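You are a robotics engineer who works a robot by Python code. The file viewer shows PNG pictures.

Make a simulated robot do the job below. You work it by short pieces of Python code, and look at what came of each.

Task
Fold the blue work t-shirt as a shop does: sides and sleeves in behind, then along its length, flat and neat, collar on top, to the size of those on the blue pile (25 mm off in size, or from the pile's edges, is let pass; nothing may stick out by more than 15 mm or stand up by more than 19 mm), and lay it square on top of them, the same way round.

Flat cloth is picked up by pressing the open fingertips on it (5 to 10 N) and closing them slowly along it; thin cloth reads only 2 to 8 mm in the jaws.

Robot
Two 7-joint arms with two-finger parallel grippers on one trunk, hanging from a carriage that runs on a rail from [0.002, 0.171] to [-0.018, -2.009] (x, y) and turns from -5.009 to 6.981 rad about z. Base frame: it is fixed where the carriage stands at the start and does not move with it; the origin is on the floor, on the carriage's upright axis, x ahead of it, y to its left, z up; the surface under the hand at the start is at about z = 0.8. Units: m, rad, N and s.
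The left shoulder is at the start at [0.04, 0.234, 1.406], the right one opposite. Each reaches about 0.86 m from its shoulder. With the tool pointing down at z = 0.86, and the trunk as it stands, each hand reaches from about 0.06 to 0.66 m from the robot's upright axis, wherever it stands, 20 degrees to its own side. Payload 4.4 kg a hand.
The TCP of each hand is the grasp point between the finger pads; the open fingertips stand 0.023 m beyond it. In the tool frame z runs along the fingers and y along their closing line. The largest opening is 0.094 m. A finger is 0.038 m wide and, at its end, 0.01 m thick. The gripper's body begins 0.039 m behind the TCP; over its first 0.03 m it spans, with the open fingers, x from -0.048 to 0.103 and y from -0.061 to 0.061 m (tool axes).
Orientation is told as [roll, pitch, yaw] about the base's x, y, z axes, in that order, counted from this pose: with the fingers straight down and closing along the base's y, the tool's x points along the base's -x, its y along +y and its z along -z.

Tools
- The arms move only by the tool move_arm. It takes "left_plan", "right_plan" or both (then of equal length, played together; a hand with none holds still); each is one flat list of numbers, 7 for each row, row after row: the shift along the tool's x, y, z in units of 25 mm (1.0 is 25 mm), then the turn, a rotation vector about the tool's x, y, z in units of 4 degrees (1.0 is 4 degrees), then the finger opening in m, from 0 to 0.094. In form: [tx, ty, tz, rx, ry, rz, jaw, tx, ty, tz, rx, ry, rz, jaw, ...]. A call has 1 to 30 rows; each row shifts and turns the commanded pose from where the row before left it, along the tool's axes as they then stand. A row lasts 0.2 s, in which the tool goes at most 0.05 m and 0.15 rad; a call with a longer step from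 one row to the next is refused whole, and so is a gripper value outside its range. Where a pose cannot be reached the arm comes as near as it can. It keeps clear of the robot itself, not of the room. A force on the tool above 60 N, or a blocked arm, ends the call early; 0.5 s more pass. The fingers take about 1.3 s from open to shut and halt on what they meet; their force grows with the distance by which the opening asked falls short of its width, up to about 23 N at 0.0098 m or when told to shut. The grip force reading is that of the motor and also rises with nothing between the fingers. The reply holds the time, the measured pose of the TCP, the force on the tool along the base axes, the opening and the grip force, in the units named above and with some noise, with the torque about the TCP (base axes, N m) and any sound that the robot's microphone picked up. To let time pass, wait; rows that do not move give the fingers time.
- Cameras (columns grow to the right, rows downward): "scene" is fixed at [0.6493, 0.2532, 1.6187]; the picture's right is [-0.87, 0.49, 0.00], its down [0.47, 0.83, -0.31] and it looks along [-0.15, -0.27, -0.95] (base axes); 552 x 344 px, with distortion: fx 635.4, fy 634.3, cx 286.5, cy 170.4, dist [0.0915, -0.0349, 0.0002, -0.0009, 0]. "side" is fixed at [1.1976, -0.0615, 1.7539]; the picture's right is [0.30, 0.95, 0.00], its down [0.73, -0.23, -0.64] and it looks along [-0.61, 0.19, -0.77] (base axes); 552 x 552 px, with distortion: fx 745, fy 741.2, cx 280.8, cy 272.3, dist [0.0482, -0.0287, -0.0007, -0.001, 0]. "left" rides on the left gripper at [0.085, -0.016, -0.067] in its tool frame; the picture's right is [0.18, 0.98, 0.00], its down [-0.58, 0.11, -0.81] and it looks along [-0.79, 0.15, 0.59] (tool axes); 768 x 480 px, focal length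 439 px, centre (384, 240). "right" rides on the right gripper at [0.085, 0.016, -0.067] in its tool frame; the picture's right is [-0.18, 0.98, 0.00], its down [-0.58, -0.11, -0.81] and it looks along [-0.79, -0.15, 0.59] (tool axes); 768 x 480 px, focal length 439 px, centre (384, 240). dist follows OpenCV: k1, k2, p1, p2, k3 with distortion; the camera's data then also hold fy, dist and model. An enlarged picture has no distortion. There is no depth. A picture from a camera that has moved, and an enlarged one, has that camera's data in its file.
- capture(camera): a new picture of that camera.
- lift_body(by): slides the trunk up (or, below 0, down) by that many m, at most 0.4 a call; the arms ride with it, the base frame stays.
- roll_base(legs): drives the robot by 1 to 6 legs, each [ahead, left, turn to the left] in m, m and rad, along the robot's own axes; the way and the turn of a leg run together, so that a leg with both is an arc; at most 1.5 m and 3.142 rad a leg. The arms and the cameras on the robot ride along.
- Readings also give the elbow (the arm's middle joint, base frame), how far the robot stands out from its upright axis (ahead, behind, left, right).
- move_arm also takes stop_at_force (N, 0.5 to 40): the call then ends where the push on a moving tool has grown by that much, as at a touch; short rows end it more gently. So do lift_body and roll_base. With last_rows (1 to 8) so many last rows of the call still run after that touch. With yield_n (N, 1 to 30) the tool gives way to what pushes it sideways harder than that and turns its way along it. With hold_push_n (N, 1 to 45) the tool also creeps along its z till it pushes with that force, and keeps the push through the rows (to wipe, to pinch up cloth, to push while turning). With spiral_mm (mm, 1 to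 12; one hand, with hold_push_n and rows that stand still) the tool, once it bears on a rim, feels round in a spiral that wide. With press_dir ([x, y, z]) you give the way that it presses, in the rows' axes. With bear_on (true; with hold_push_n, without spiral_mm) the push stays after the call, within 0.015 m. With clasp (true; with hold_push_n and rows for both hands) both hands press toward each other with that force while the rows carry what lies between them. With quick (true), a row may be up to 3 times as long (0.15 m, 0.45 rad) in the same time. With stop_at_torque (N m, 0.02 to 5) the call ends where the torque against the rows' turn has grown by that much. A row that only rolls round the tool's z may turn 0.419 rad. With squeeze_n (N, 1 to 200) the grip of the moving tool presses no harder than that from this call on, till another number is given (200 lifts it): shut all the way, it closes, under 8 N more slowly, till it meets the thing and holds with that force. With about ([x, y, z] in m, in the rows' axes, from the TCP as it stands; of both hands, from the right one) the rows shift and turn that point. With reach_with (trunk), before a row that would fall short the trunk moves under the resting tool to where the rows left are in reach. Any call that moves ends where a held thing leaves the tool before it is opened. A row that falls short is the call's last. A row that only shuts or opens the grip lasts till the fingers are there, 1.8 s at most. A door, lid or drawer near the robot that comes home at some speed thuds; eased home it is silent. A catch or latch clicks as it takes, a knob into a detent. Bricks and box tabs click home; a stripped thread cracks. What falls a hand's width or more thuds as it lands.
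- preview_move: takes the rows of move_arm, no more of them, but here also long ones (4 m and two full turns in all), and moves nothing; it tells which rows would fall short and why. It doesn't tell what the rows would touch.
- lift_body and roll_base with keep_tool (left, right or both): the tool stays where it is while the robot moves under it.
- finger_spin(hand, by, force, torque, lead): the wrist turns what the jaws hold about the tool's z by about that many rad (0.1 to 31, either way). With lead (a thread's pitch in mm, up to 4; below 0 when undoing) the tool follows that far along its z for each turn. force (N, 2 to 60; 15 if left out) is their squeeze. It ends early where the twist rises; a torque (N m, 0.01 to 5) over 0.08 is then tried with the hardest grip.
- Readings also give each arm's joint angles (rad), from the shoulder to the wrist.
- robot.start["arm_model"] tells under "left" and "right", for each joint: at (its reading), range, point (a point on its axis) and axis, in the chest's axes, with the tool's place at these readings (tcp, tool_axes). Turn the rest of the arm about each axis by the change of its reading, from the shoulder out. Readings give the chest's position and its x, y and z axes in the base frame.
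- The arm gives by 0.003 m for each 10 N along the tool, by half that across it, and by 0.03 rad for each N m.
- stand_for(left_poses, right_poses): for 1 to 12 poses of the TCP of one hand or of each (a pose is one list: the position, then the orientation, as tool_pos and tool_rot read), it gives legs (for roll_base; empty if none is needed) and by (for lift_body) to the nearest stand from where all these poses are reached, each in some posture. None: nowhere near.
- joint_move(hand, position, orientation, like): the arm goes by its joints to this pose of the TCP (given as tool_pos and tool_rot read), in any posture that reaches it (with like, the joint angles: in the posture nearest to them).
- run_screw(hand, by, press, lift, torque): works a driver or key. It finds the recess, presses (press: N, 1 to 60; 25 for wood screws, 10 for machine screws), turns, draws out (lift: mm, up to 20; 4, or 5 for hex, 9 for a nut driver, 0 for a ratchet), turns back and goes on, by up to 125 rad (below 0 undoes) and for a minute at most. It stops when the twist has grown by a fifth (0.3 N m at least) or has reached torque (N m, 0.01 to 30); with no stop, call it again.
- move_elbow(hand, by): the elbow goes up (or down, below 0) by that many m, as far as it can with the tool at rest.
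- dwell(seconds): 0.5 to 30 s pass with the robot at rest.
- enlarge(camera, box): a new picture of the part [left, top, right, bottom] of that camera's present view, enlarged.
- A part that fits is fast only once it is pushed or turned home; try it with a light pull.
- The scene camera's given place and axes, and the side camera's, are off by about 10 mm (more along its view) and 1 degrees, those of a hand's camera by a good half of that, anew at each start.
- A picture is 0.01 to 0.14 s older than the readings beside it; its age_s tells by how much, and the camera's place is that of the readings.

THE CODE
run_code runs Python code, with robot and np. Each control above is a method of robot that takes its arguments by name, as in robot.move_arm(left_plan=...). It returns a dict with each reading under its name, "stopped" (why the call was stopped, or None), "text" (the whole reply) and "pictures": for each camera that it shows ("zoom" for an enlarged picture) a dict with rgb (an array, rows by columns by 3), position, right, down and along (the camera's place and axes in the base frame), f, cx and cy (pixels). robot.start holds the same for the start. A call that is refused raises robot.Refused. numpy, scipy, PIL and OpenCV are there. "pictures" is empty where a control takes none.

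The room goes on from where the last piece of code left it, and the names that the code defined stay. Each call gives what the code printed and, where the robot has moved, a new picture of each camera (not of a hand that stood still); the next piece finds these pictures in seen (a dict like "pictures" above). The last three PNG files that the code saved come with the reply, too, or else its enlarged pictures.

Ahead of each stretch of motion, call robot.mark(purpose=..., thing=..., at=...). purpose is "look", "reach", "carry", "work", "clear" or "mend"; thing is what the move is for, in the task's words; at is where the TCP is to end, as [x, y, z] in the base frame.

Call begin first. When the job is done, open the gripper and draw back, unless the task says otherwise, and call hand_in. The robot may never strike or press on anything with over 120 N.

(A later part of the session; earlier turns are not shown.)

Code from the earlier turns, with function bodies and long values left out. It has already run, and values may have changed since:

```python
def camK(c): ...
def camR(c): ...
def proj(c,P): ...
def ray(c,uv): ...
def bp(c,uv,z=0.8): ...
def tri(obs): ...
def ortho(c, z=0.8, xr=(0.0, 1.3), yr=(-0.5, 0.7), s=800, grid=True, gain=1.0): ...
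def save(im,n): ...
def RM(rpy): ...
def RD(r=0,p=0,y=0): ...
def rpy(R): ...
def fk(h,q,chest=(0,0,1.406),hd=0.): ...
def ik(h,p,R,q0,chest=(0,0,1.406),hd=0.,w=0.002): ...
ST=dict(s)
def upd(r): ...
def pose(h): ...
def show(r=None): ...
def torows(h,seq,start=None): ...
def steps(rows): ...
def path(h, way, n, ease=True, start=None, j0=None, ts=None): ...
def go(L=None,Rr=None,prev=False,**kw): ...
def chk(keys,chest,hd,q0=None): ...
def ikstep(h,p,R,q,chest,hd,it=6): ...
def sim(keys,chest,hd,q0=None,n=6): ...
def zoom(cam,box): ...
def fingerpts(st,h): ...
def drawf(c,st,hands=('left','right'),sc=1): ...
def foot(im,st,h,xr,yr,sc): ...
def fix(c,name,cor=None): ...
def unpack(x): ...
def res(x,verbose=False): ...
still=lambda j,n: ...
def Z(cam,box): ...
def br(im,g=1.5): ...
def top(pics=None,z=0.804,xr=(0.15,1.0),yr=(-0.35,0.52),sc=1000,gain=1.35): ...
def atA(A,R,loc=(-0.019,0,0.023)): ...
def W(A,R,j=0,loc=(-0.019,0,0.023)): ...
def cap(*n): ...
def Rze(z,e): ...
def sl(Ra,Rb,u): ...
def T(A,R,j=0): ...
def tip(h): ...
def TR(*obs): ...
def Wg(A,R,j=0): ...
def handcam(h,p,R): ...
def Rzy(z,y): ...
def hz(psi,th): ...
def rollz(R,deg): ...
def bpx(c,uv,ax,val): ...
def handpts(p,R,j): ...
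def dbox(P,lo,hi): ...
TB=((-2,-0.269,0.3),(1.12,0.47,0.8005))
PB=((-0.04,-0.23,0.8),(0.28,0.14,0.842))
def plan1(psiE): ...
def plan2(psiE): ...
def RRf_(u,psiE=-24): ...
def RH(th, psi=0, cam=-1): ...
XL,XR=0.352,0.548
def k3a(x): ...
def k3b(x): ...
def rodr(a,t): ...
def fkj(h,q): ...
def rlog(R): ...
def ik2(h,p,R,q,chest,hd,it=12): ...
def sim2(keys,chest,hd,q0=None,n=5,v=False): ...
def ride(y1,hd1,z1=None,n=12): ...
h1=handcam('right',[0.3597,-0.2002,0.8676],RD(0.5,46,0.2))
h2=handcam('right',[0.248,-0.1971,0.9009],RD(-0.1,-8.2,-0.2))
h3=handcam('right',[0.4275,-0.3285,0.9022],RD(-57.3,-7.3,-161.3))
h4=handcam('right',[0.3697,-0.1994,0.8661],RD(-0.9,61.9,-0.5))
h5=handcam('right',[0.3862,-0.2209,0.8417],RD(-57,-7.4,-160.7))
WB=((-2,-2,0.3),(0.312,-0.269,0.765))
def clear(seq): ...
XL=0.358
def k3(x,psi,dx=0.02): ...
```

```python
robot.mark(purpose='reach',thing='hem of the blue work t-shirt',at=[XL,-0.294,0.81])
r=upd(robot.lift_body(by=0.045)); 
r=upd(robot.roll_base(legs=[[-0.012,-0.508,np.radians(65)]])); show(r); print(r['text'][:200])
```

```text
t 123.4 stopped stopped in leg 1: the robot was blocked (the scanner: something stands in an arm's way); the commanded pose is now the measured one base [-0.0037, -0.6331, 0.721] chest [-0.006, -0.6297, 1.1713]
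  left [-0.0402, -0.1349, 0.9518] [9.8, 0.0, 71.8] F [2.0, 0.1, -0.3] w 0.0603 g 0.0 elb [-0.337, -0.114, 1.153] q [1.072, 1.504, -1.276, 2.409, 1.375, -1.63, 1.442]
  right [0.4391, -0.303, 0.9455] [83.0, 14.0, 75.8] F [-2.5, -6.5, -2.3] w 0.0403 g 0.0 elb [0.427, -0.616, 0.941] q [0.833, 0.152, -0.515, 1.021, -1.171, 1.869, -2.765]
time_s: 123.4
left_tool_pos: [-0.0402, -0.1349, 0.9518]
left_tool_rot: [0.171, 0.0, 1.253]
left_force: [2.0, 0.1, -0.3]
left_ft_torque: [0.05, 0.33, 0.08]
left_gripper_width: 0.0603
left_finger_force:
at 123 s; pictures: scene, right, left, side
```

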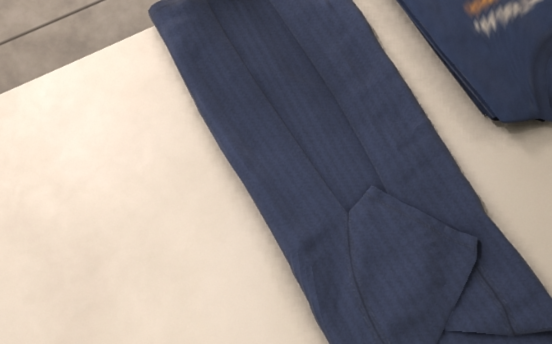

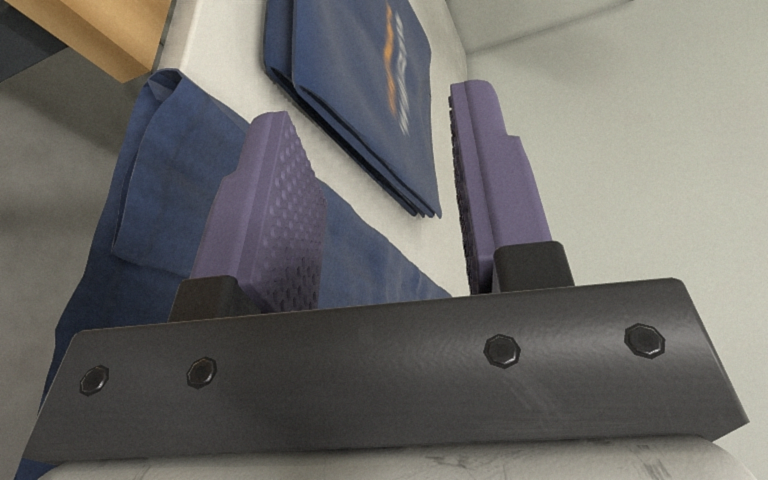

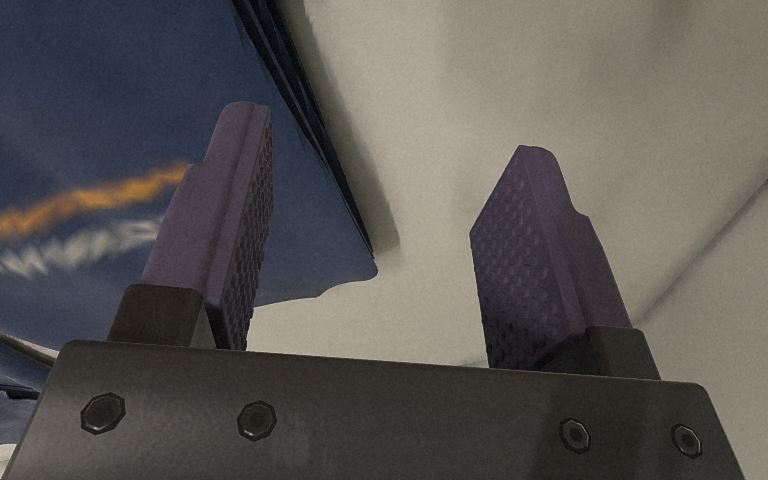

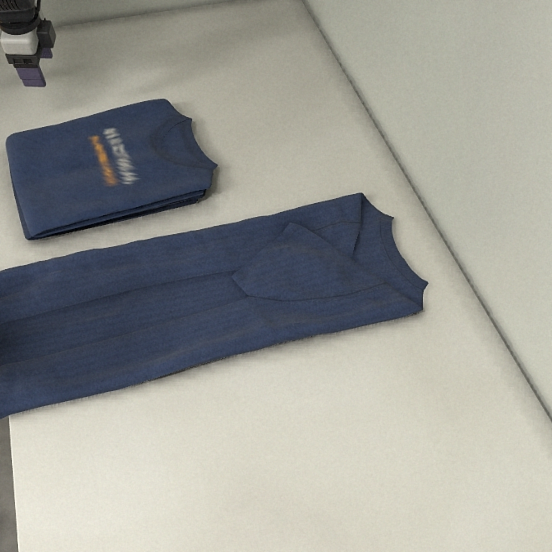

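```python
P3=seen; S3=dict(ST)
cs=fix(seen['side'],'side');cl=fix(seen['left'],'left');cr=fix(seen['right'],'right')
w=Z('side',[0,0,340,120]); save(br(w['rgb'],1.6),'c.png')
print('back edge',bp(cs,[(0,34),(150,12),(230,0)],0.8005).round(3),'right cam',bp(cr,[(467,53),(445,0)],0.8005).round(3),'left cam',bp(cl,[(637,320),(768,182),(480,362)],0.8005).round(3))
ZP=Z('side',[0,75,230,255]); ZP1=Z('side',[130,85,230,215]); ZP2=Z('side',[0,115,70,250])
save(ortho(ZP,0.837,(-0.08,0.32),(-0.27,0.18),2400,gain=1.5),'a.png')
print(ST['stands out'])
```

```text
back edge [[-0.397 -0.212  0.8  ]
 [-0.395  0.123  0.8  ]
 [-0.394  0.314  0.8  ]] right cam [[-0.382  0.476  0.8  ]
 [-0.369  0.294  0.8  ]] left cam [[-0.387  0.44   0.8  ]
 [-0.395  0.123  0.8  ]
 [-0.146  0.485  0.8  ]]
[0.7, 0.09, 0.68, 0.35]
at 123 s; pictures: c.png, a.png
```

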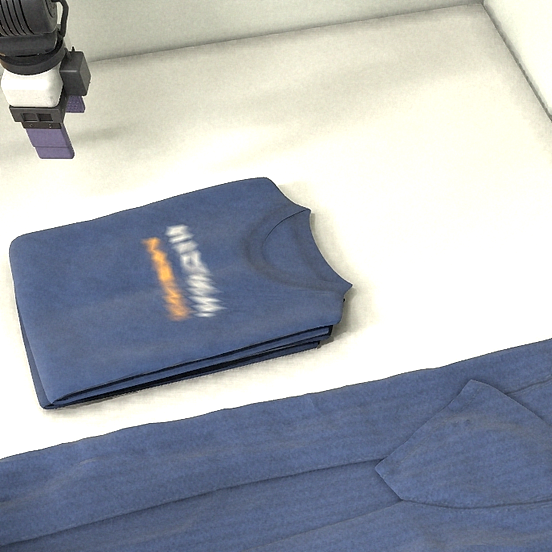

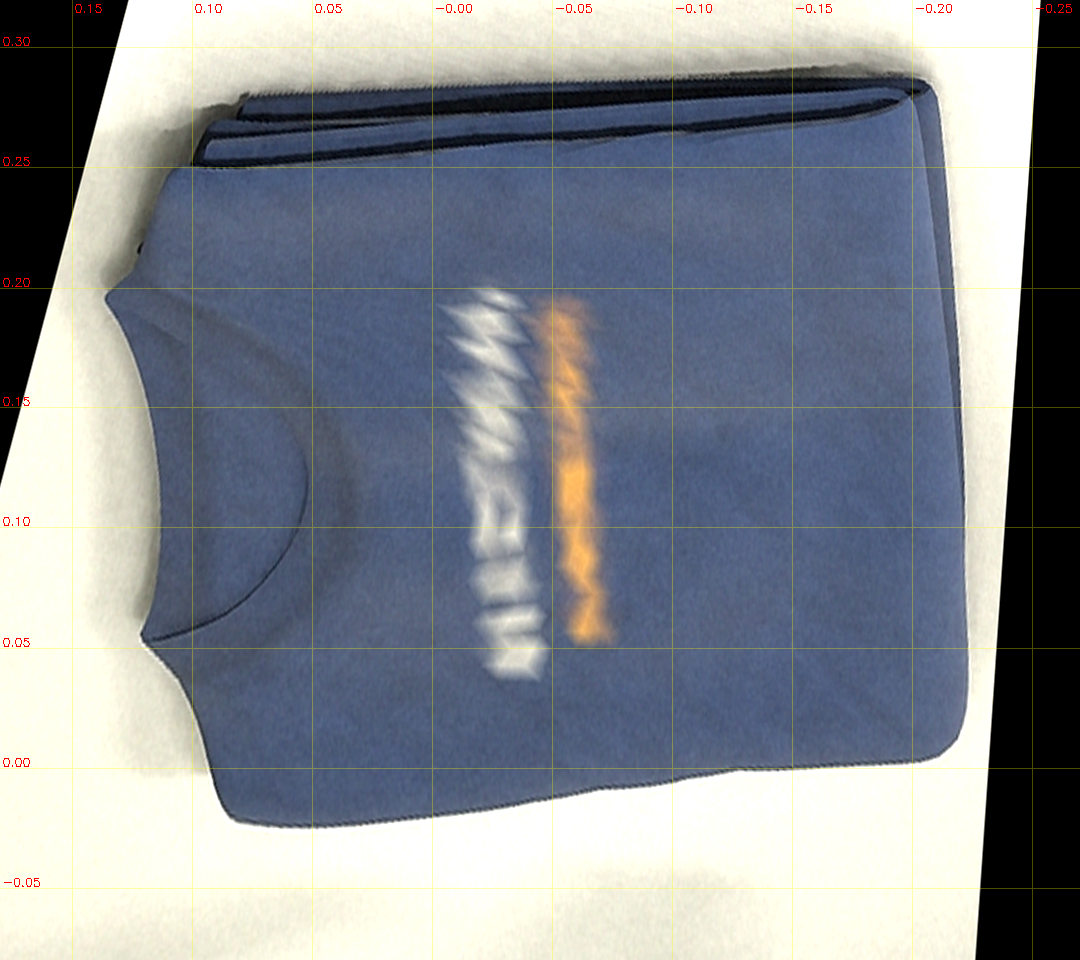

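```python
sim2({'left':k3(XL,0),'right':k3(XR,0)},ST['chest position'],0.721,v=True)
kl=k3(XL,0);kr=k3(XR,0)
p=go([T((0.15,-0.2,0.93),sl(pose('left')[1],kl[0][1],.5),.06)]+kl,[T((0.5,-0.31,0.91),sl(pose('right')[1],kr[0][1],.5),.06)]+kr,prev=True)
print('hem',bpx(cr,[(110,254),(150,78),(178,70),(122,175)],1,-0.282).round(3))
```

```text
l [ 0.358 -0.331  0.869] [ 0.    0.91 -0.41] err 0.000 max 0.000 margin 0.12 q [ 1.6  -0.28 -2.33  1.55  1.15 -1.87  1.2 ] elb [ 0.22 -0.29  1.16]
  l [ 0.358 -0.294  0.81 ] [ 0.    0.97 -0.24] err 0.000 max 0.000 margin 0.08 q [ 1.42 -0.28 -2.46  1.35  0.97 -1.92  1.16] elb [ 0.21 -0.29  1.09]
  l [ 0.378 -0.419  1.034] [ 0.    0.81 -0.59] err 0.000 max 0.000 margin 0.09 q [ 1.94 -0.31 -2.    1.64  1.5  -1.88  1.1 ] elb [ 0.21 -0.32  1.29]
  l [ 0.378 -0.222  0.845] [ 0.    0.53 -0.85] err 0.000 max 0.000 margin 0.38 q [ 1.6   0.1  -2.19  1.5   1.21 -1.35  0.83] elb [ 0.14 -0.17  1.17]
  l [ 0.378 -0.172  0.842] [ 0.    0.5  -0.87] err 0.000 max 0.000 margin 0.41 q [ 1.58  0.18 -2.16  1.43  1.2  -1.29  0.7 ] elb [ 0.12 -0.15  1.16]
  r [ 0.548 -0.331  0.869] [ 0.    0.91 -0.41] err 0.000 max 0.000 margin 0.75 q [ 0.43  0.35 -0.36  1.61 -2.08  0.87 -2.18] elb [ 0.39 -0.75  0.86]
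  r [ 0.548 -0.294  0.81 ] [ 0.    0.97 -0.24] err 0.000 max 0.000 margin 0.35 q [ 0.42  0.23 -0.35  1.33 -1.76  0.66 -2.65] elb [ 0.36 -0.72  0.85]
  r [ 0.568 -0.419  1.034] [ 0.    0.81 -0.59] err 0.000 max 0.000 margin 0.59 q [ 0.64  0.63 -0.32  1.92 -1.98  1.31 -1.78] elb [ 0.48 -0.8   0.94]
  r [ 0.568 -0.222  0.845] [ 0.    0.53 -0.85] err 0.000 max 0.000 margin 0.56 q [ 0.91  0.16 -0.71  1.03 -2.3   1.19 -1.95] elb [ 0.44 -0.61  0.96]
  r [ 0.568 -0.172  0.842] [ 0.    0.5  -0.87] err 0.000 max 0.000 margin 0.40 q [ 1.05  0.   -0.73  0.67 -2.3   1.11 -2.05] elb [ 0.42 -0.54  1.  ]
{'left_plan': (np.float64(0.2726), np.float64(0.775), 6), 'right_plan': (np.float64(0.2726), np.float64(0.667), 6)}
every row is in reach
hem [[ 0.421 -0.282  0.805]
 [ 0.322 -0.282  0.799]
 [ 0.325 -0.282  0.821]
 [ 0.38  -0.282  0.798]]
at 123 s; pictures: scene, side
```

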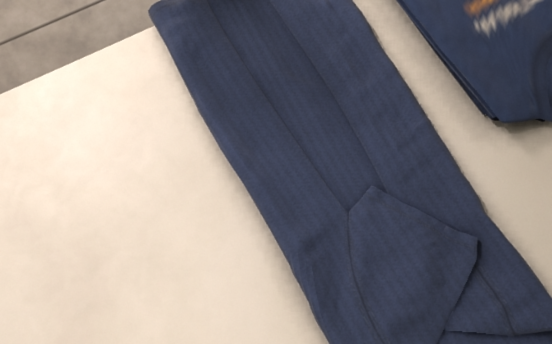

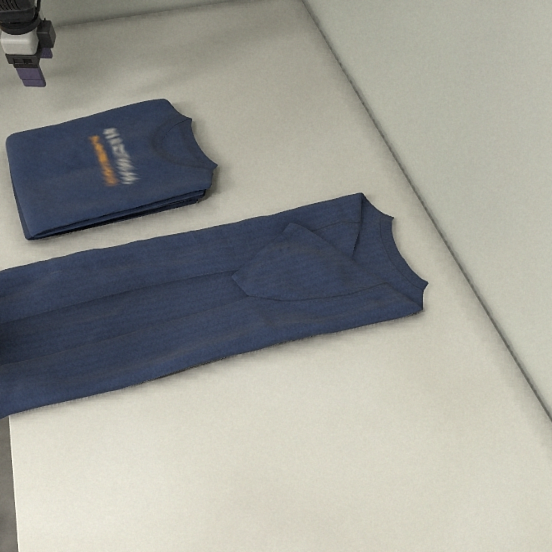

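```python
Rg=RH(14)
Rl0=pose('left')[1];Rr0=pose('right')[1]
L=path('left',[T((0.12,-0.18,0.93),sl(Rl0,Rg,.3),.062),T((0.29,-0.29,0.90),sl(Rl0,Rg,.75),.066),T((XL,-0.318,0.845),sl(Rl0,Rg,.97),.068),T((XL,-0.302,0.81),Rg,.07)],22,ts=[1.4,3,4,4.6])
Rr=path('right',[T((0.51,-0.32,0.91),sl(Rr0,Rg,.5),.055),T((0.545,-0.32,0.85),sl(Rr0,Rg,.92),.066),T((XR,-0.304,0.81),Rg,.07)],22,ts=[1.8,3.5,4.6])
print(clear(L));print(clear(Rr))
p=go(L,Rr,prev=True)
if 'every row' in p['text']: r=go(L,Rr)
```

```text
table: finger 0.041 body 0.098 | pile 0.057 | wall 0.561 | board 0.022 rows [21 21 10  0 21]
table: finger 0.043 body 0.099 | pile 0.177 | wall 0.739 | board 0.136 rows [21  0  0  0 21]
{'left_plan': (np.float64(0.0378), np.float64(0.122), 22), 'right_plan': (np.float64(0.0122), np.float64(0.094), 22)}
every row is in reach
{'left_plan': (np.float64(0.0378), np.float64(0.122), 22), 'right_plan': (np.float64(0.0122), np.float64(0.094), 22)}
t 128.5 stopped None base [-0.0037, -0.6331, 0.721] chest [-0.0062, -0.6296, 1.172]
  left [0.3578, -0.3238, 0.8149] [76.1, 0.0, 0.1] F [-1.1, -0.8, 1.6] w 0.0692 g 0.0 elb [0.213, -0.3021, 1.085] q [1.388, -0.304, -2.398, 1.353, 0.953, -2.0, 1.157]
  right [0.5481, -0.3263, 0.8159] [75.8, -0.1, 0.0] F [-1.5, -7.7, -2.6] w 0.0712 g 0.1 elb [0.354, -0.746, 0.841] q [0.353, 0.271, -0.295, 1.436, -1.787, 0.709, -2.613]
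at 129 s; pictures: scene, right, left, side
```

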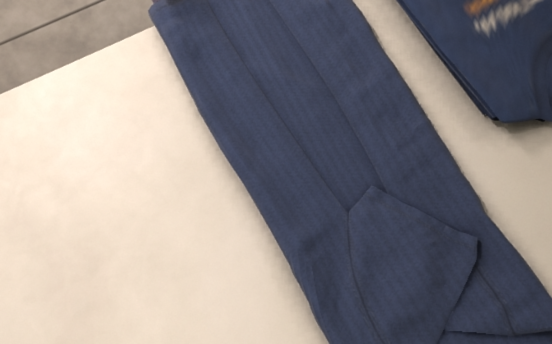

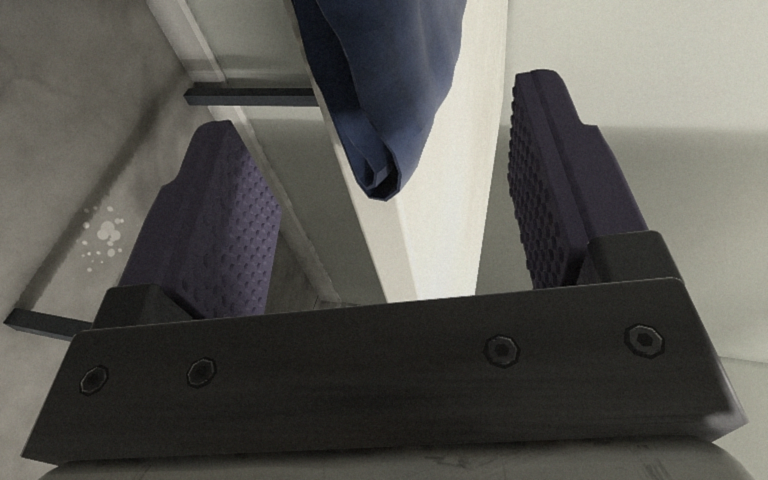

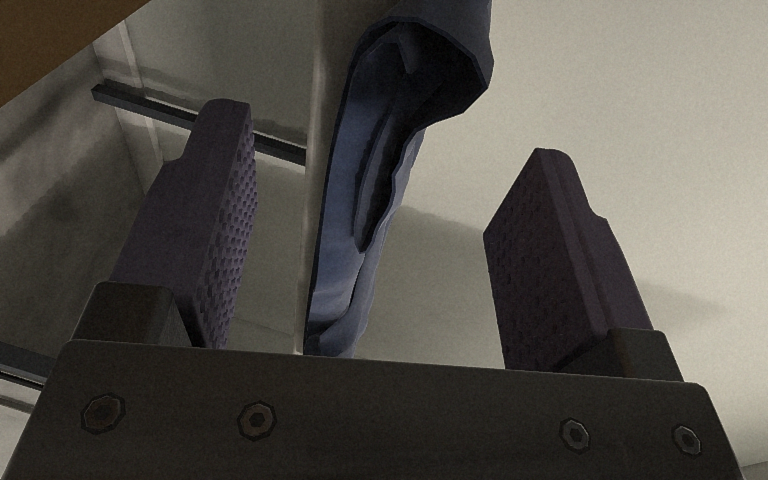

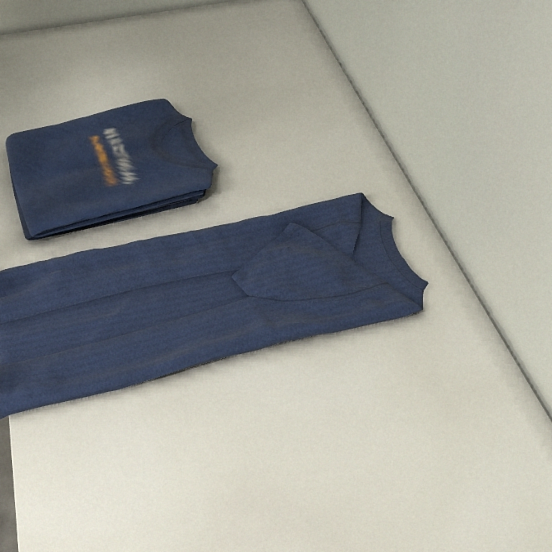

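```python
cl4=fix(seen['left'],'left');cr4=fix(seen['right'],'right')
print('near flap corner',TR((cl4,(362,250)),(cr,(110,254))))
print('near fold',TR((cl4,(400,17)),(cr,(160,70))))
for x in(0.34,0.36,0.38):
    for y in(-0.275,-0.285,-0.295): print(x,y,[proj(cl4,(x,y,z))[0].round().tolist() for z in(0.78,0.79,0.80,0.81)])
g=Z('scene',[135,0,205,44])
print('far fold',TR((cr4,(385,200)),(g,(115,100))))
print(bpx(cr4,[(296,5),(335,130),(358,190),(385,200),(400,175),(320,5),(350,80)],1,-0.283).round(3))
save(br(np.hstack([cl4['rgb'][:360,250:550],cr4['rgb'][:360,250:550]]),2.0),'a.png'); save(br(g['rgb'],1.3),'c.png')
```

```text
near flap corner ([0.4213, -0.2821, 0.8074], [[-3.0, 2.4], [4.2, -1.1]])
near fold ([0.3212, -0.283, 0.8047], [[8.9, -5.0], [-4.2, 2.0]])
0.34 -0.275 [[315.0, 40.0], [349.0, 50.0], [383.0, 61.0], [417.0, 72.0]]
0.34 -0.285 [[302.0, 57.0], [338.0, 69.0], [374.0, 80.0], [410.0, 92.0]]
0.34 -0.295 [[288.0, 77.0], [326.0, 89.0], [364.0, 101.0], [402.0, 113.0]]
0.36 -0.275 [[310.0, 99.0], [341.0, 109.0], [371.0, 119.0], [401.0, 128.0]]
0.36 -0.285 [[299.0, 118.0], [331.0, 128.0], [363.0, 138.0], [394.0, 148.0]]
0.36 -0.295 [[287.0, 138.0], [320.0, 149.0], [353.0, 159.0], [387.0, 170.0]]
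0.38 -0.275 [[307.0, 147.0], [334.0, 156.0], [361.0, 164.0], [389.0, 173.0]]
0.38 -0.285 [[297.0, 166.0], [325.0, 175.0], [354.0, 184.0], [382.0, 193.0]]
0.38 -0.295 [[286.0, 186.0], [316.0, 195.0], [345.0, 204.0], [374.0, 214.0]]
far fold ([0.5834, -0.2909, 0.8022], [[-0.6, -1.5], [-3.2, -1.2]])
[[ 0.516 -0.283  0.788]
 [ 0.558 -0.283  0.787]
 [ 0.589 -0.283  0.788]
 [ 0.594 -0.283  0.798]
 [ 0.579 -0.283  0.807]
 [ 0.517 -0.283  0.795]
 [ 0.539 -0.283  0.798]]
at 129 s; pictures: a.png, c.png
```

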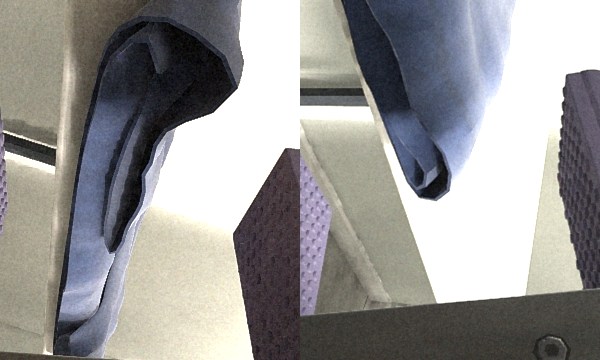

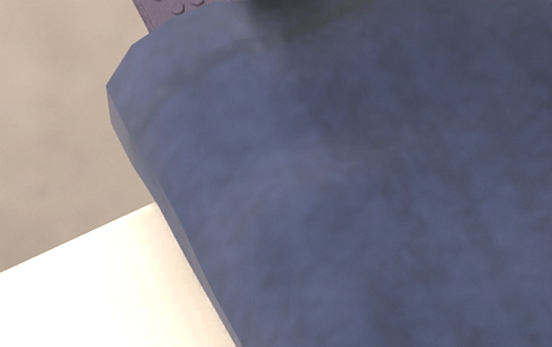

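```python
nn=np.array([0,np.sin(np.radians(14)),np.cos(np.radians(14))])
def scoop(h,x,zl0=0.777,zl1=0.8045,j0=0.07):
    q=path(h,[T(np.array([x,-0.2712,zl0])+nn*j0/2,Rg,j0)],5,j0=j0)
    js=[0.058,0.046,0.034,0.022,0.012,0,0,0,0]; lag=[0.066,0.055,0.043,0.031,0.02,0.01,0.005,0.005,0.005]
    for j,w in zip(js,lag):
        u=(j0-w)/(j0-0.005); q.append(T(np.array([x,-0.2712,zl0+(zl1-zl0)*u])+nn*w/2,Rg,j))
    return q
L=scoop('left',XL-0.003);Rr=scoop('right',XR)
print(clear(L));print(clear(Rr))
p=go(L,Rr,prev=True)
if 'every row' in p['text']: r=go(L,Rr)
```

```text
table: finger 0.001 body 0.059 | pile 0.061 | wall 0.724 | board 0.018 rows [ 6  4  4  4 11]
table: finger 0.001 body 0.059 | pile 0.192 | wall 0.724 | board 0.136 rows [ 6  4  4  4 11]
{'left_plan': (np.float64(0.0097), np.float64(0.001), 14), 'right_plan': (np.float64(0.0103), np.float64(0.001), 14)}
every row is in reach
{'left_plan': (np.float64(0.0097), np.float64(0.001), 14), 'right_plan': (np.float64(0.0103), np.float64(0.001), 14)}
t 132.4 stopped None base [-0.0037, -0.6331, 0.721] chest [-0.0059, -0.6296, 1.172]
  left [0.3553, -0.2927, 0.8126] [75.8, 0.1, 0.1] F [-0.9, -0.4, 2.0] w 0.0047 g 22.6 elb [0.205, -0.281, 1.088] q [1.4, -0.246, -2.409, 1.37, 0.922, -1.962, 1.141]
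  right [0.5484, -0.2932, 0.8119] [76.3, 0.2, 0.0] F [-0.7, -7.0, -2.6] w 0.0047 g 23.2 elb [0.357, -0.716, 0.847] q [0.415, 0.216, -0.325, 1.332, -1.777, 0.681, -2.655]
at 132 s; pictures: scene, right, left, side
```

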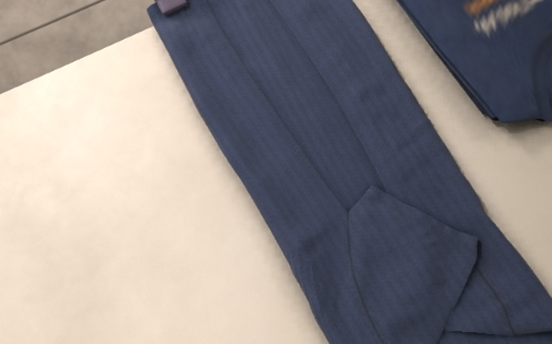

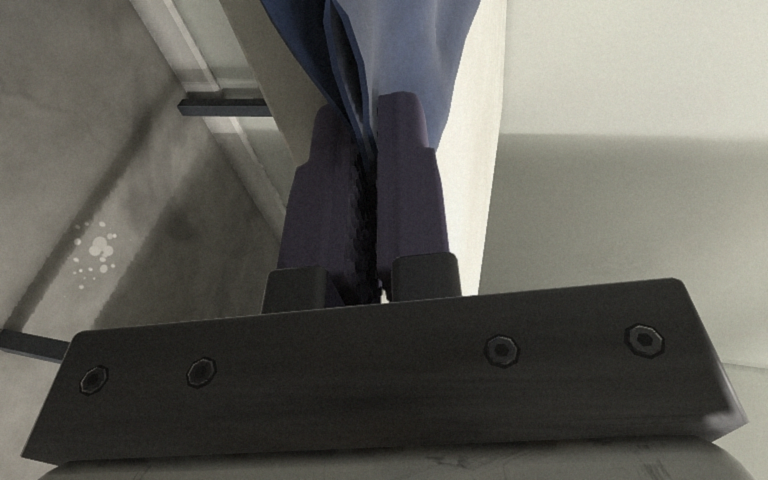

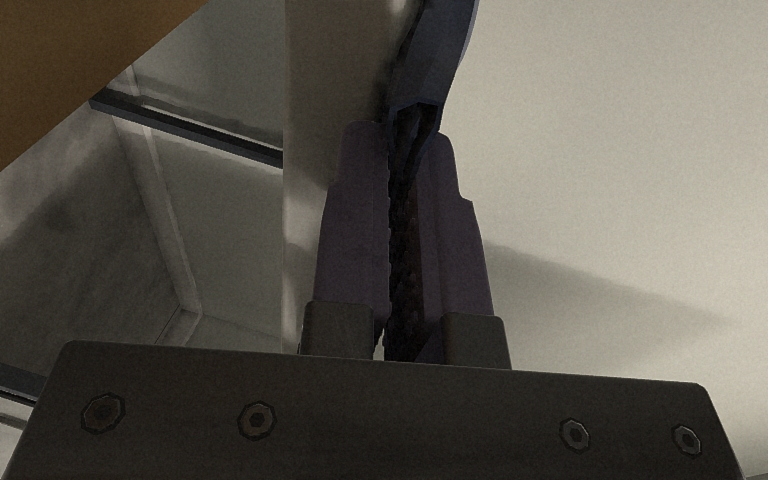

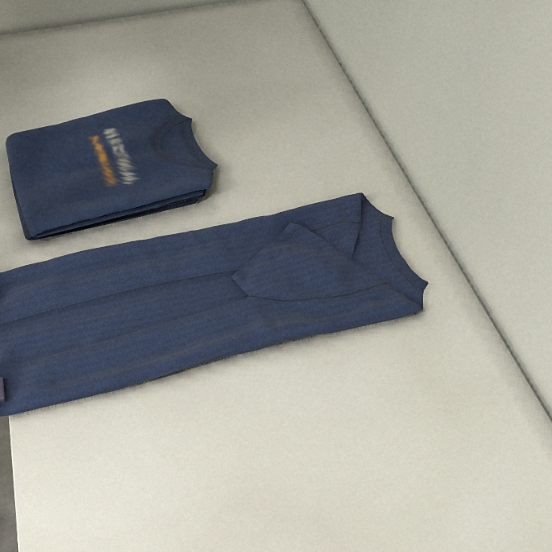

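```python
xl,xr_=tip('left')[0],tip('right')[0]
def pull(x): return [T((x+0.002,-0.285,0.86),RH(22)),T((x+0.01,-0.335,0.945),RH(33)),T((x+0.02,-0.40,1.02),RH(45))]
L=path('left',pull(xl),15,j0=0);Rr=path('right',pull(xr_),15,j0=0)
print(clear(L));print(clear(Rr))
p=go(L,Rr,prev=True)
if 'every row' in p['text']:
    robot.mark(purpose='work',thing='blue work t-shirt: fold along its length, hem up to the shoulders',at=[float(v) for v in L[-1][0]])
    r=go(L,Rr); save(top(cap(),xr=(0.2,0.75)),'b.png')
```

```text
table: finger 0.009 body 0.070 | pile 0.069 | wall 0.742 | board 0.025 rows [0 0 0 0 0]
table: finger 0.009 body 0.070 | pile 0.198 | wall 0.742 | board 0.139 rows [0 0 0 0 0]
{'left_plan': (np.float64(0.022), np.float64(0.043), 15), 'right_plan': (np.float64(0.0221), np.float64(0.044), 15)}
every row is in reach
{'left_plan': (np.float64(0.022), np.float64(0.043), 15), 'right_plan': (np.float64(0.0221), np.float64(0.044), 15)}
t 135.9 stopped None base [-0.0037, -0.6331, 0.721] chest [-0.006, -0.6295, 1.1717]
  left [0.3742, -0.4168, 1.036] [45.0, -0.1, -0.2] F [-1.6, -0.3, 0.2] w 0.0047 g 22.9 elb [0.199, -0.294, 1.292] q [1.948, -0.241, -1.953, 1.679, 1.548, -1.78, 1.091]
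  right [0.5678, -0.415, 1.0374] [44.7, 0.0, 0.0] F [-0.8, -4.6, -2.5] w 0.0047 g 23.0 elb [0.482, -0.771, 0.95] q [0.719, 0.571, -0.326, 1.888, -2.044, 1.534, -1.752]
at 136 s; pictures: scene, right, left, side, b.png
```

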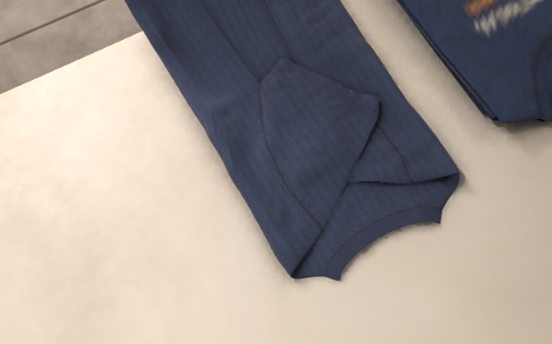

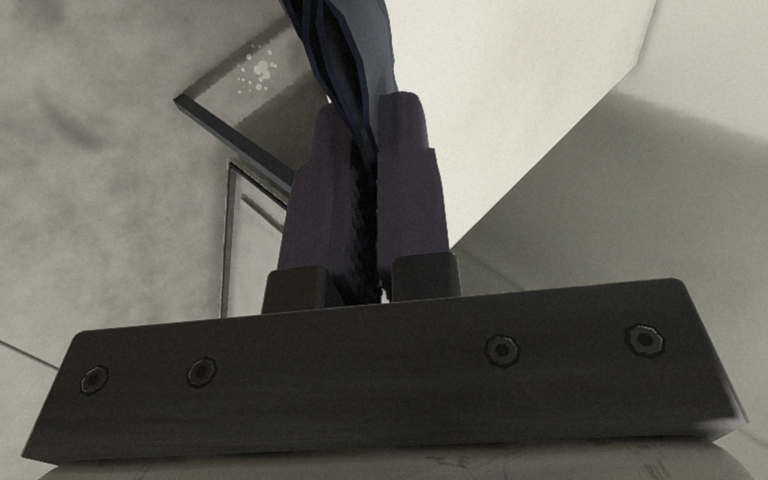

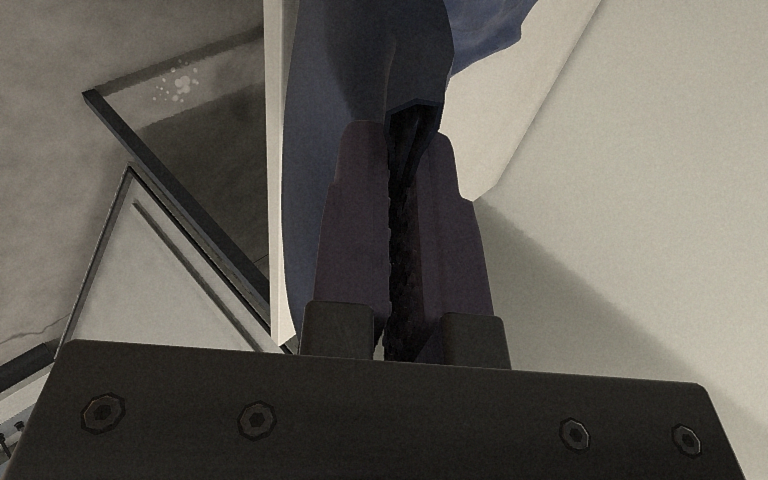

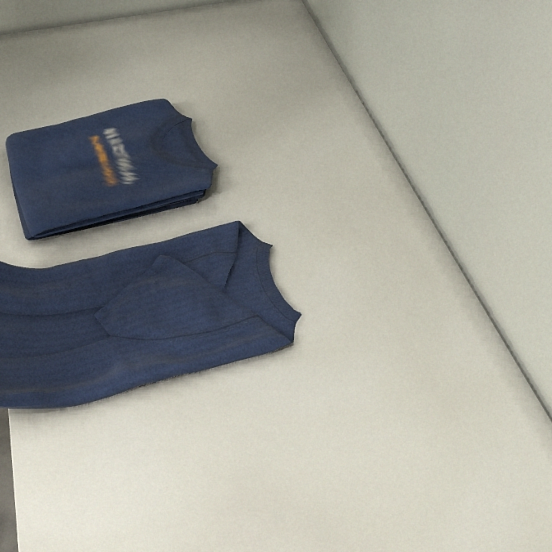

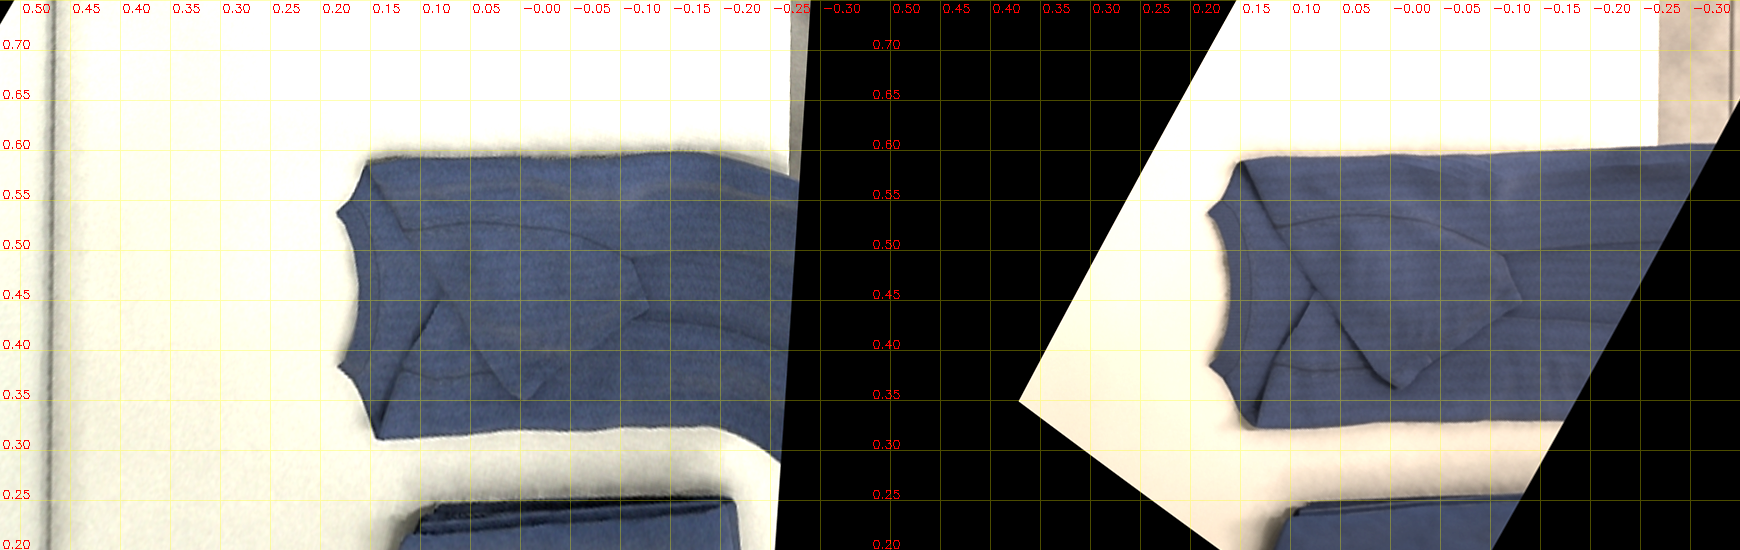

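```python
hd=0.722
r=upd(robot.roll_base(legs=[[0.31*np.sin(hd)+0.003*np.cos(hd),0.31*np.cos(hd)-0.003*np.sin(hd),0]])); show(r); print(tip('left'),tip('right'))
save(top(cap(),xr=(0.2,0.75)),'b.png')
```

```text
t 138.8 stopped None base [-0.0026, -0.3197, 0.722] chest [-0.0035, -0.3227, 1.1717]
  left [0.3765, -0.1093, 1.0358] [45.0, 0.0, -0.1] F [-1.7, 0.3, 0.6] w 0.0047 g 22.5 elb [0.202, 0.014, 1.292] q [1.948, -0.243, -1.953, 1.677, 1.548, -1.782, 1.089]
  right [0.5698, -0.107, 1.037] [44.7, 0.0, 0.1] F [-0.7, -5.3, -2.8] w 0.0047 g 22.9 elb [0.485, -0.463, 0.95] q [0.717, 0.571, -0.326, 1.888, -2.044, 1.532, -1.752]
[ 0.37653251 -0.09304305  1.01953007] [ 0.56976765 -0.09082461  1.02064899]
at 139 s; pictures: scene, right, left, side, b.png
```

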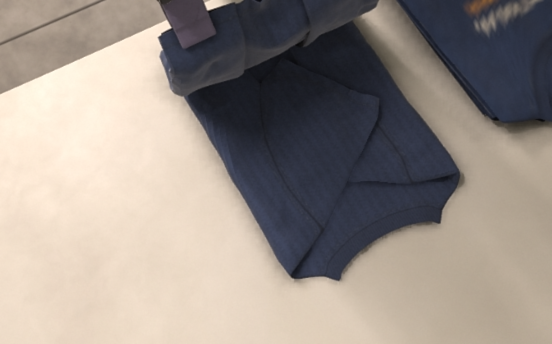

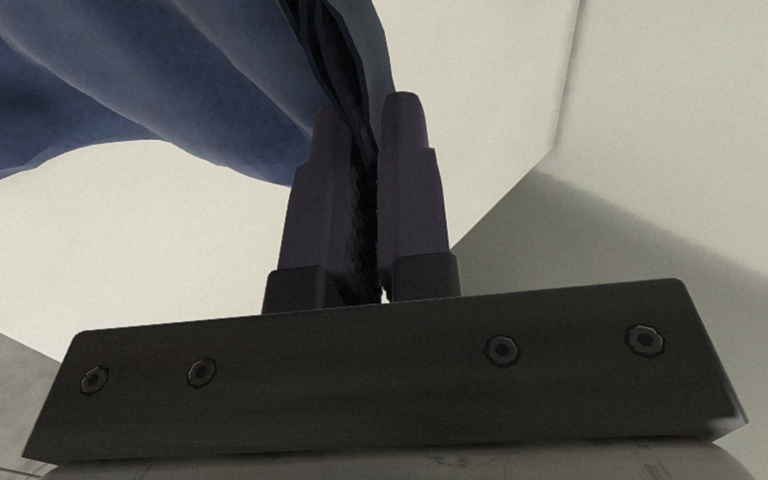

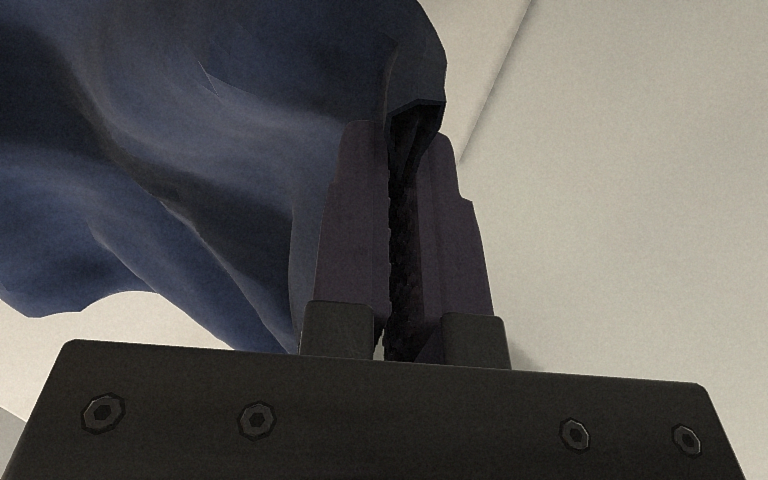

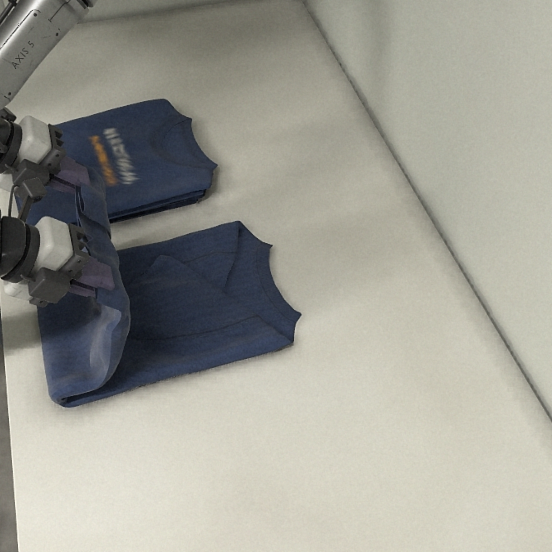

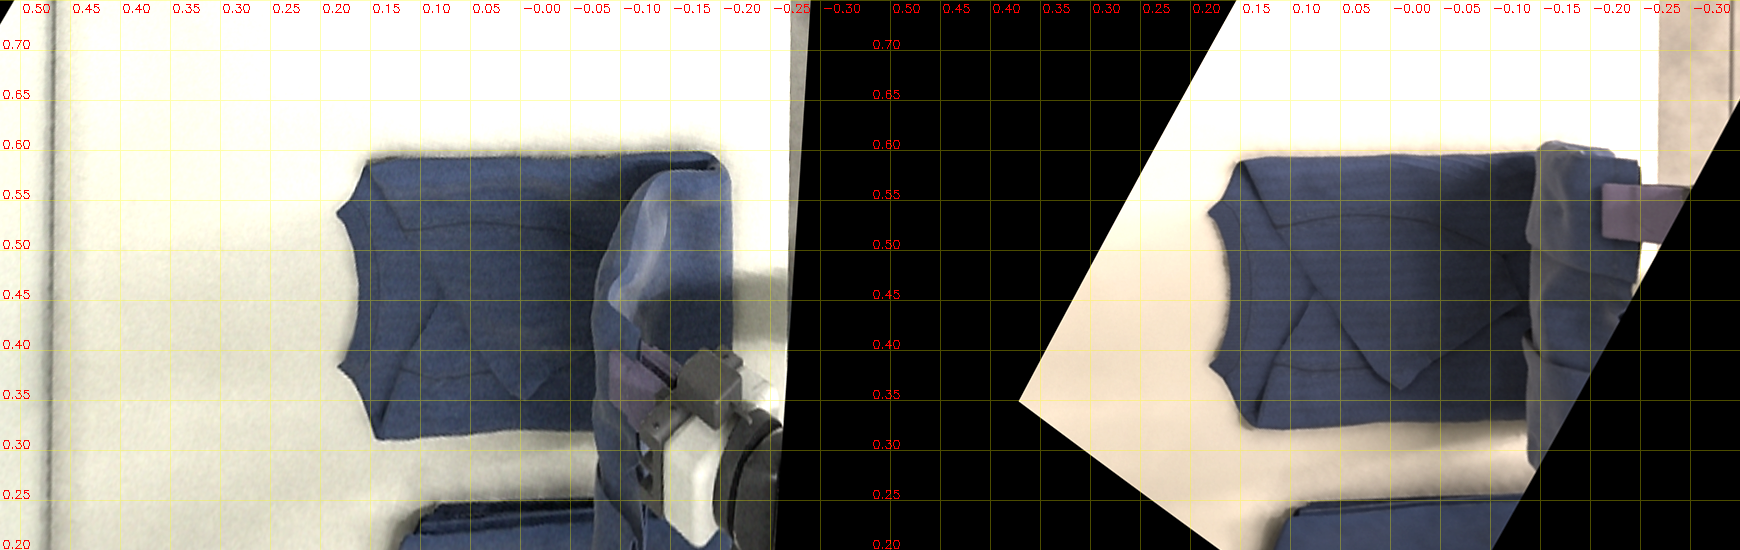

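```python
def lay(x0,x1,dy): return [T((x0+(x1-x0)*.2,-0.04+dy,1.008),RH(58)),T((x0+(x1-x0)*.6,0.04+dy,0.928),RH(67)),T((x1,0.098+dy,0.86),RH(70)),T((x1,0.112+dy,0.84),RH(70))]
ts=[1,2.6,4,4.6]
L=path('left',lay(0.3765,0.361,-0.002),17,j0=0,ts=ts);Rr=path('right',lay(0.5698,0.5543,0.003),17,j0=0,ts=ts)
print(clear(L));print(clear(Rr))
p=go(L,Rr,prev=True)
if 'every row' in p['text']:
    r=go(L,Rr); save(top(cap(),xr=(0.2,0.75)),'b.png')
```

```text
table: finger 0.036 body 0.080 | pile 0.055 | wall 0.333 | board 0.285 rows [16 16 16 16  0]
table: finger 0.036 body 0.080 | pile 0.180 | wall 0.328 | board 0.344 rows [16 16 16 16  0]
{'left_plan': (np.float64(0.0268), np.float64(0.06), 17), 'right_plan': (np.float64(0.0265), np.float64(0.058), 17)}
every row is in reach
{'left_plan': (np.float64(0.0268), np.float64(0.06), 17), 'right_plan': (np.float64(0.0265), np.float64(0.058), 17)}
t 143.2 stopped None base [-0.0026, -0.3195, 0.722] chest [-0.0034, -0.3223, 1.1715]
  left [0.3611, 0.1023, 0.8619] [20.1, 0.1, 0.1] F [1.6, -0.6, -0.9] w 0.0047 g 23.0 elb [0.105, 0.174, 1.172] q [1.613, 0.25, -2.093, 1.569, 1.312, -1.272, 0.696]
  right [0.5541, 0.108, 0.8625] [20.1, 0.0, 0.2] F [0.5, -4.6, -3.7] w 0.0047 g 23.2 elb [0.432, -0.25, 0.999] q [1.033, 0.056, -0.773, 0.866, -2.353, 1.361, -1.906]
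at 144 s; pictures: scene, right, left, side, b.png
```

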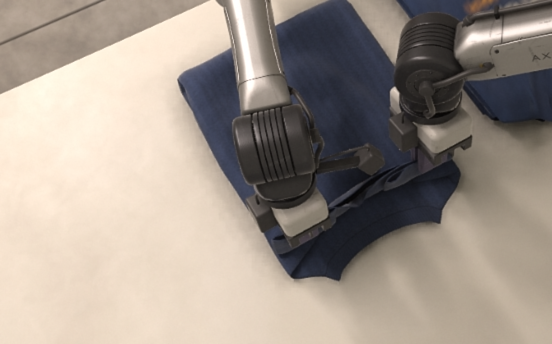

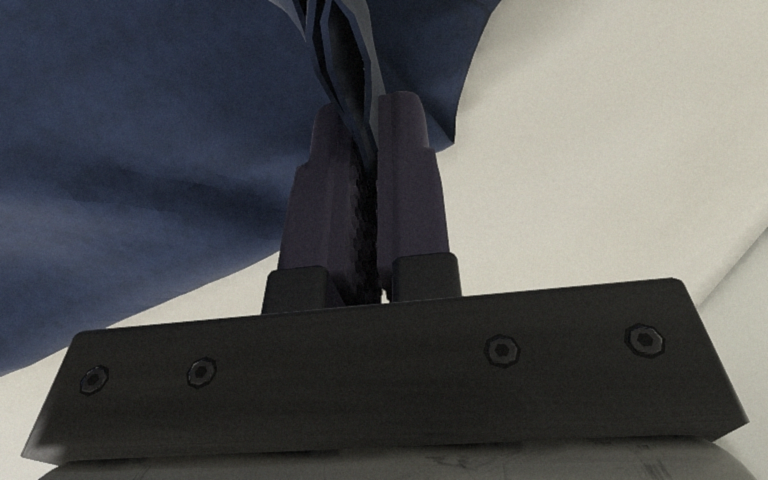

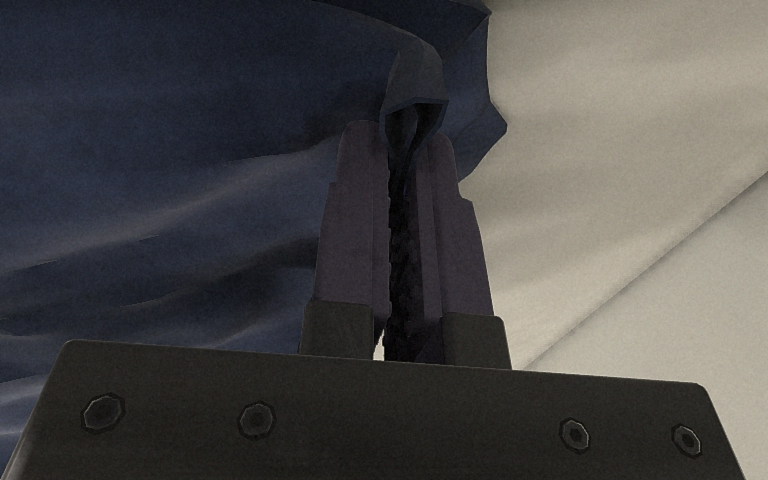

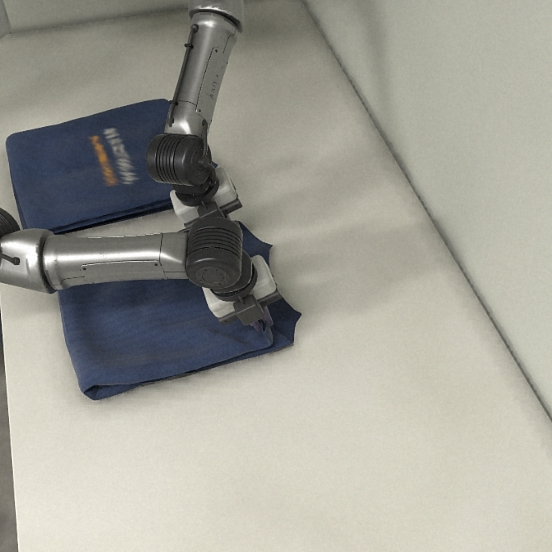

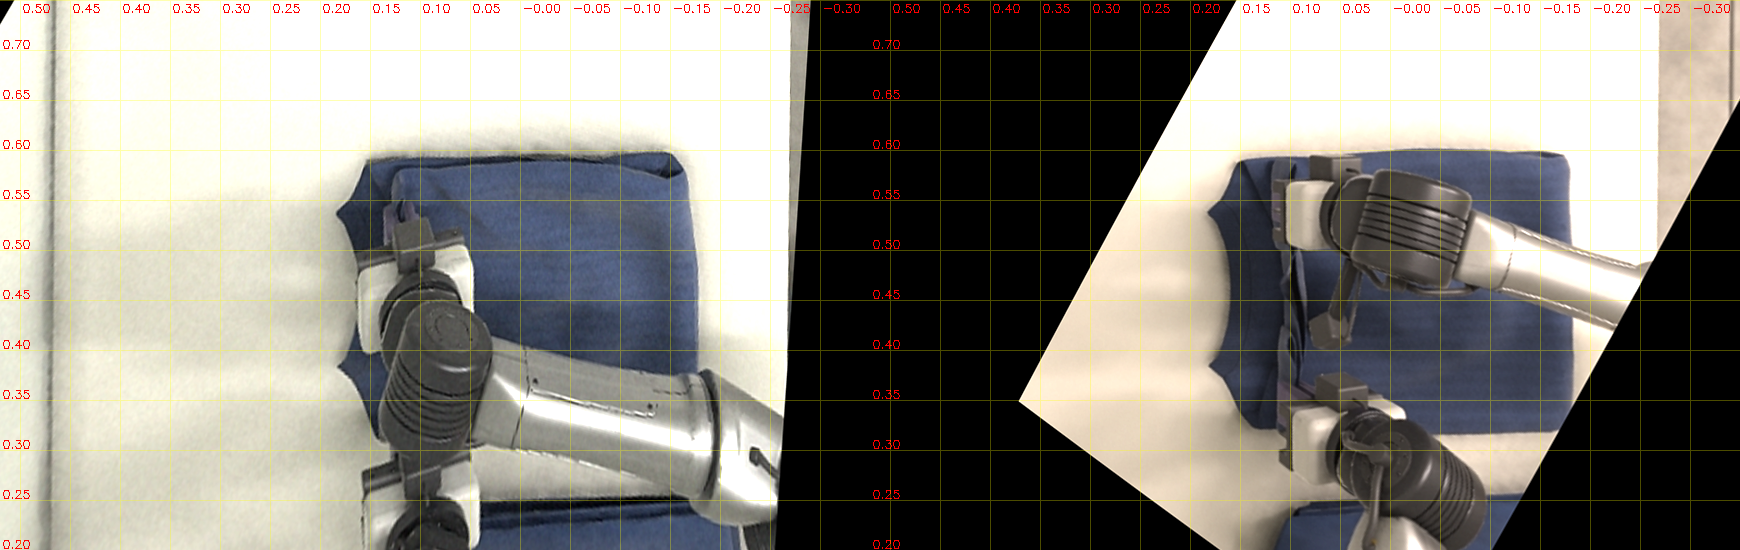

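```python
def fin(h,x,dy):
    q=path(h,[T((x,0.119+dy,0.832),RH(70))],3,j0=0)
    q+=[T((x,0.120+dy,0.8315),RH(70),0.014),T((x,0.122+dy,0.831),RH(70),0.016),T((x,0.126+dy,0.8305),RH(69),0.016)]
    q+=path(h,[T((x,0.15+dy,0.8295),RH(64),0.016),T((x,0.172+dy,0.831),RH(58),0.016),T((x,0.178+dy,0.86),RH(56),0.016)],9,start=q[-1][:2],j0=0.016,ease=False)
    return q
L=fin('left',0.361,-0.002);Rr=fin('right',0.5543,0.003)
print(clear(L));print(clear(Rr))
p=go(L,Rr,prev=True)
if 'every row' in p['text']:
    robot.mark(purpose='work',thing='hem of the blue work t-shirt: stroke it flat on the shoulders',at=[float(v) for v in L[-1][0]])
    r=go(L,Rr); save(top(cap(),xr=(0.2,0.75),z=0.815),'b.png')
```

```text
table: finger 0.021 body 0.055 | pile 0.033 | wall 0.281 | board 0.331 rows [10 11 11 14  0]
table: finger 0.021 body 0.055 | pile 0.174 | wall 0.276 | board 0.381 rows [10 11 11 14  0]
{'left_plan': (np.float64(0.0144), np.float64(0.031), 15), 'right_plan': (np.float64(0.0144), np.float64(0.031), 15)}
every row is in reach
{'left_plan': (np.float64(0.0144), np.float64(0.031), 15), 'right_plan': (np.float64(0.0144), np.float64(0.031), 15)}
t 151.2 stopped None base [-0.0026, -0.3195, 0.722] chest [-0.0035, -0.3224, 1.1725]
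  left [0.3614, 0.1638, 0.8789] [33.8, 0.0, -0.3] F [0.7, -1.2, 0.3] w 0.0156 g 0.1 elb [0.104, 0.175, 1.189] q [1.663, 0.25, -2.182, 1.527, 1.175, -1.328, 0.702]
  right [0.5545, 0.1677, 0.8786] [33.8, 0.2, -0.1] F [-0.6, -4.1, -1.8] w 0.0156 g 0.2 elb [0.414, -0.217, 1.022] q [1.094, -0.045, -0.724, 0.654, -2.283, 1.082, -2.018]
at 151 s; pictures: scene, right, left, side, b.png
```

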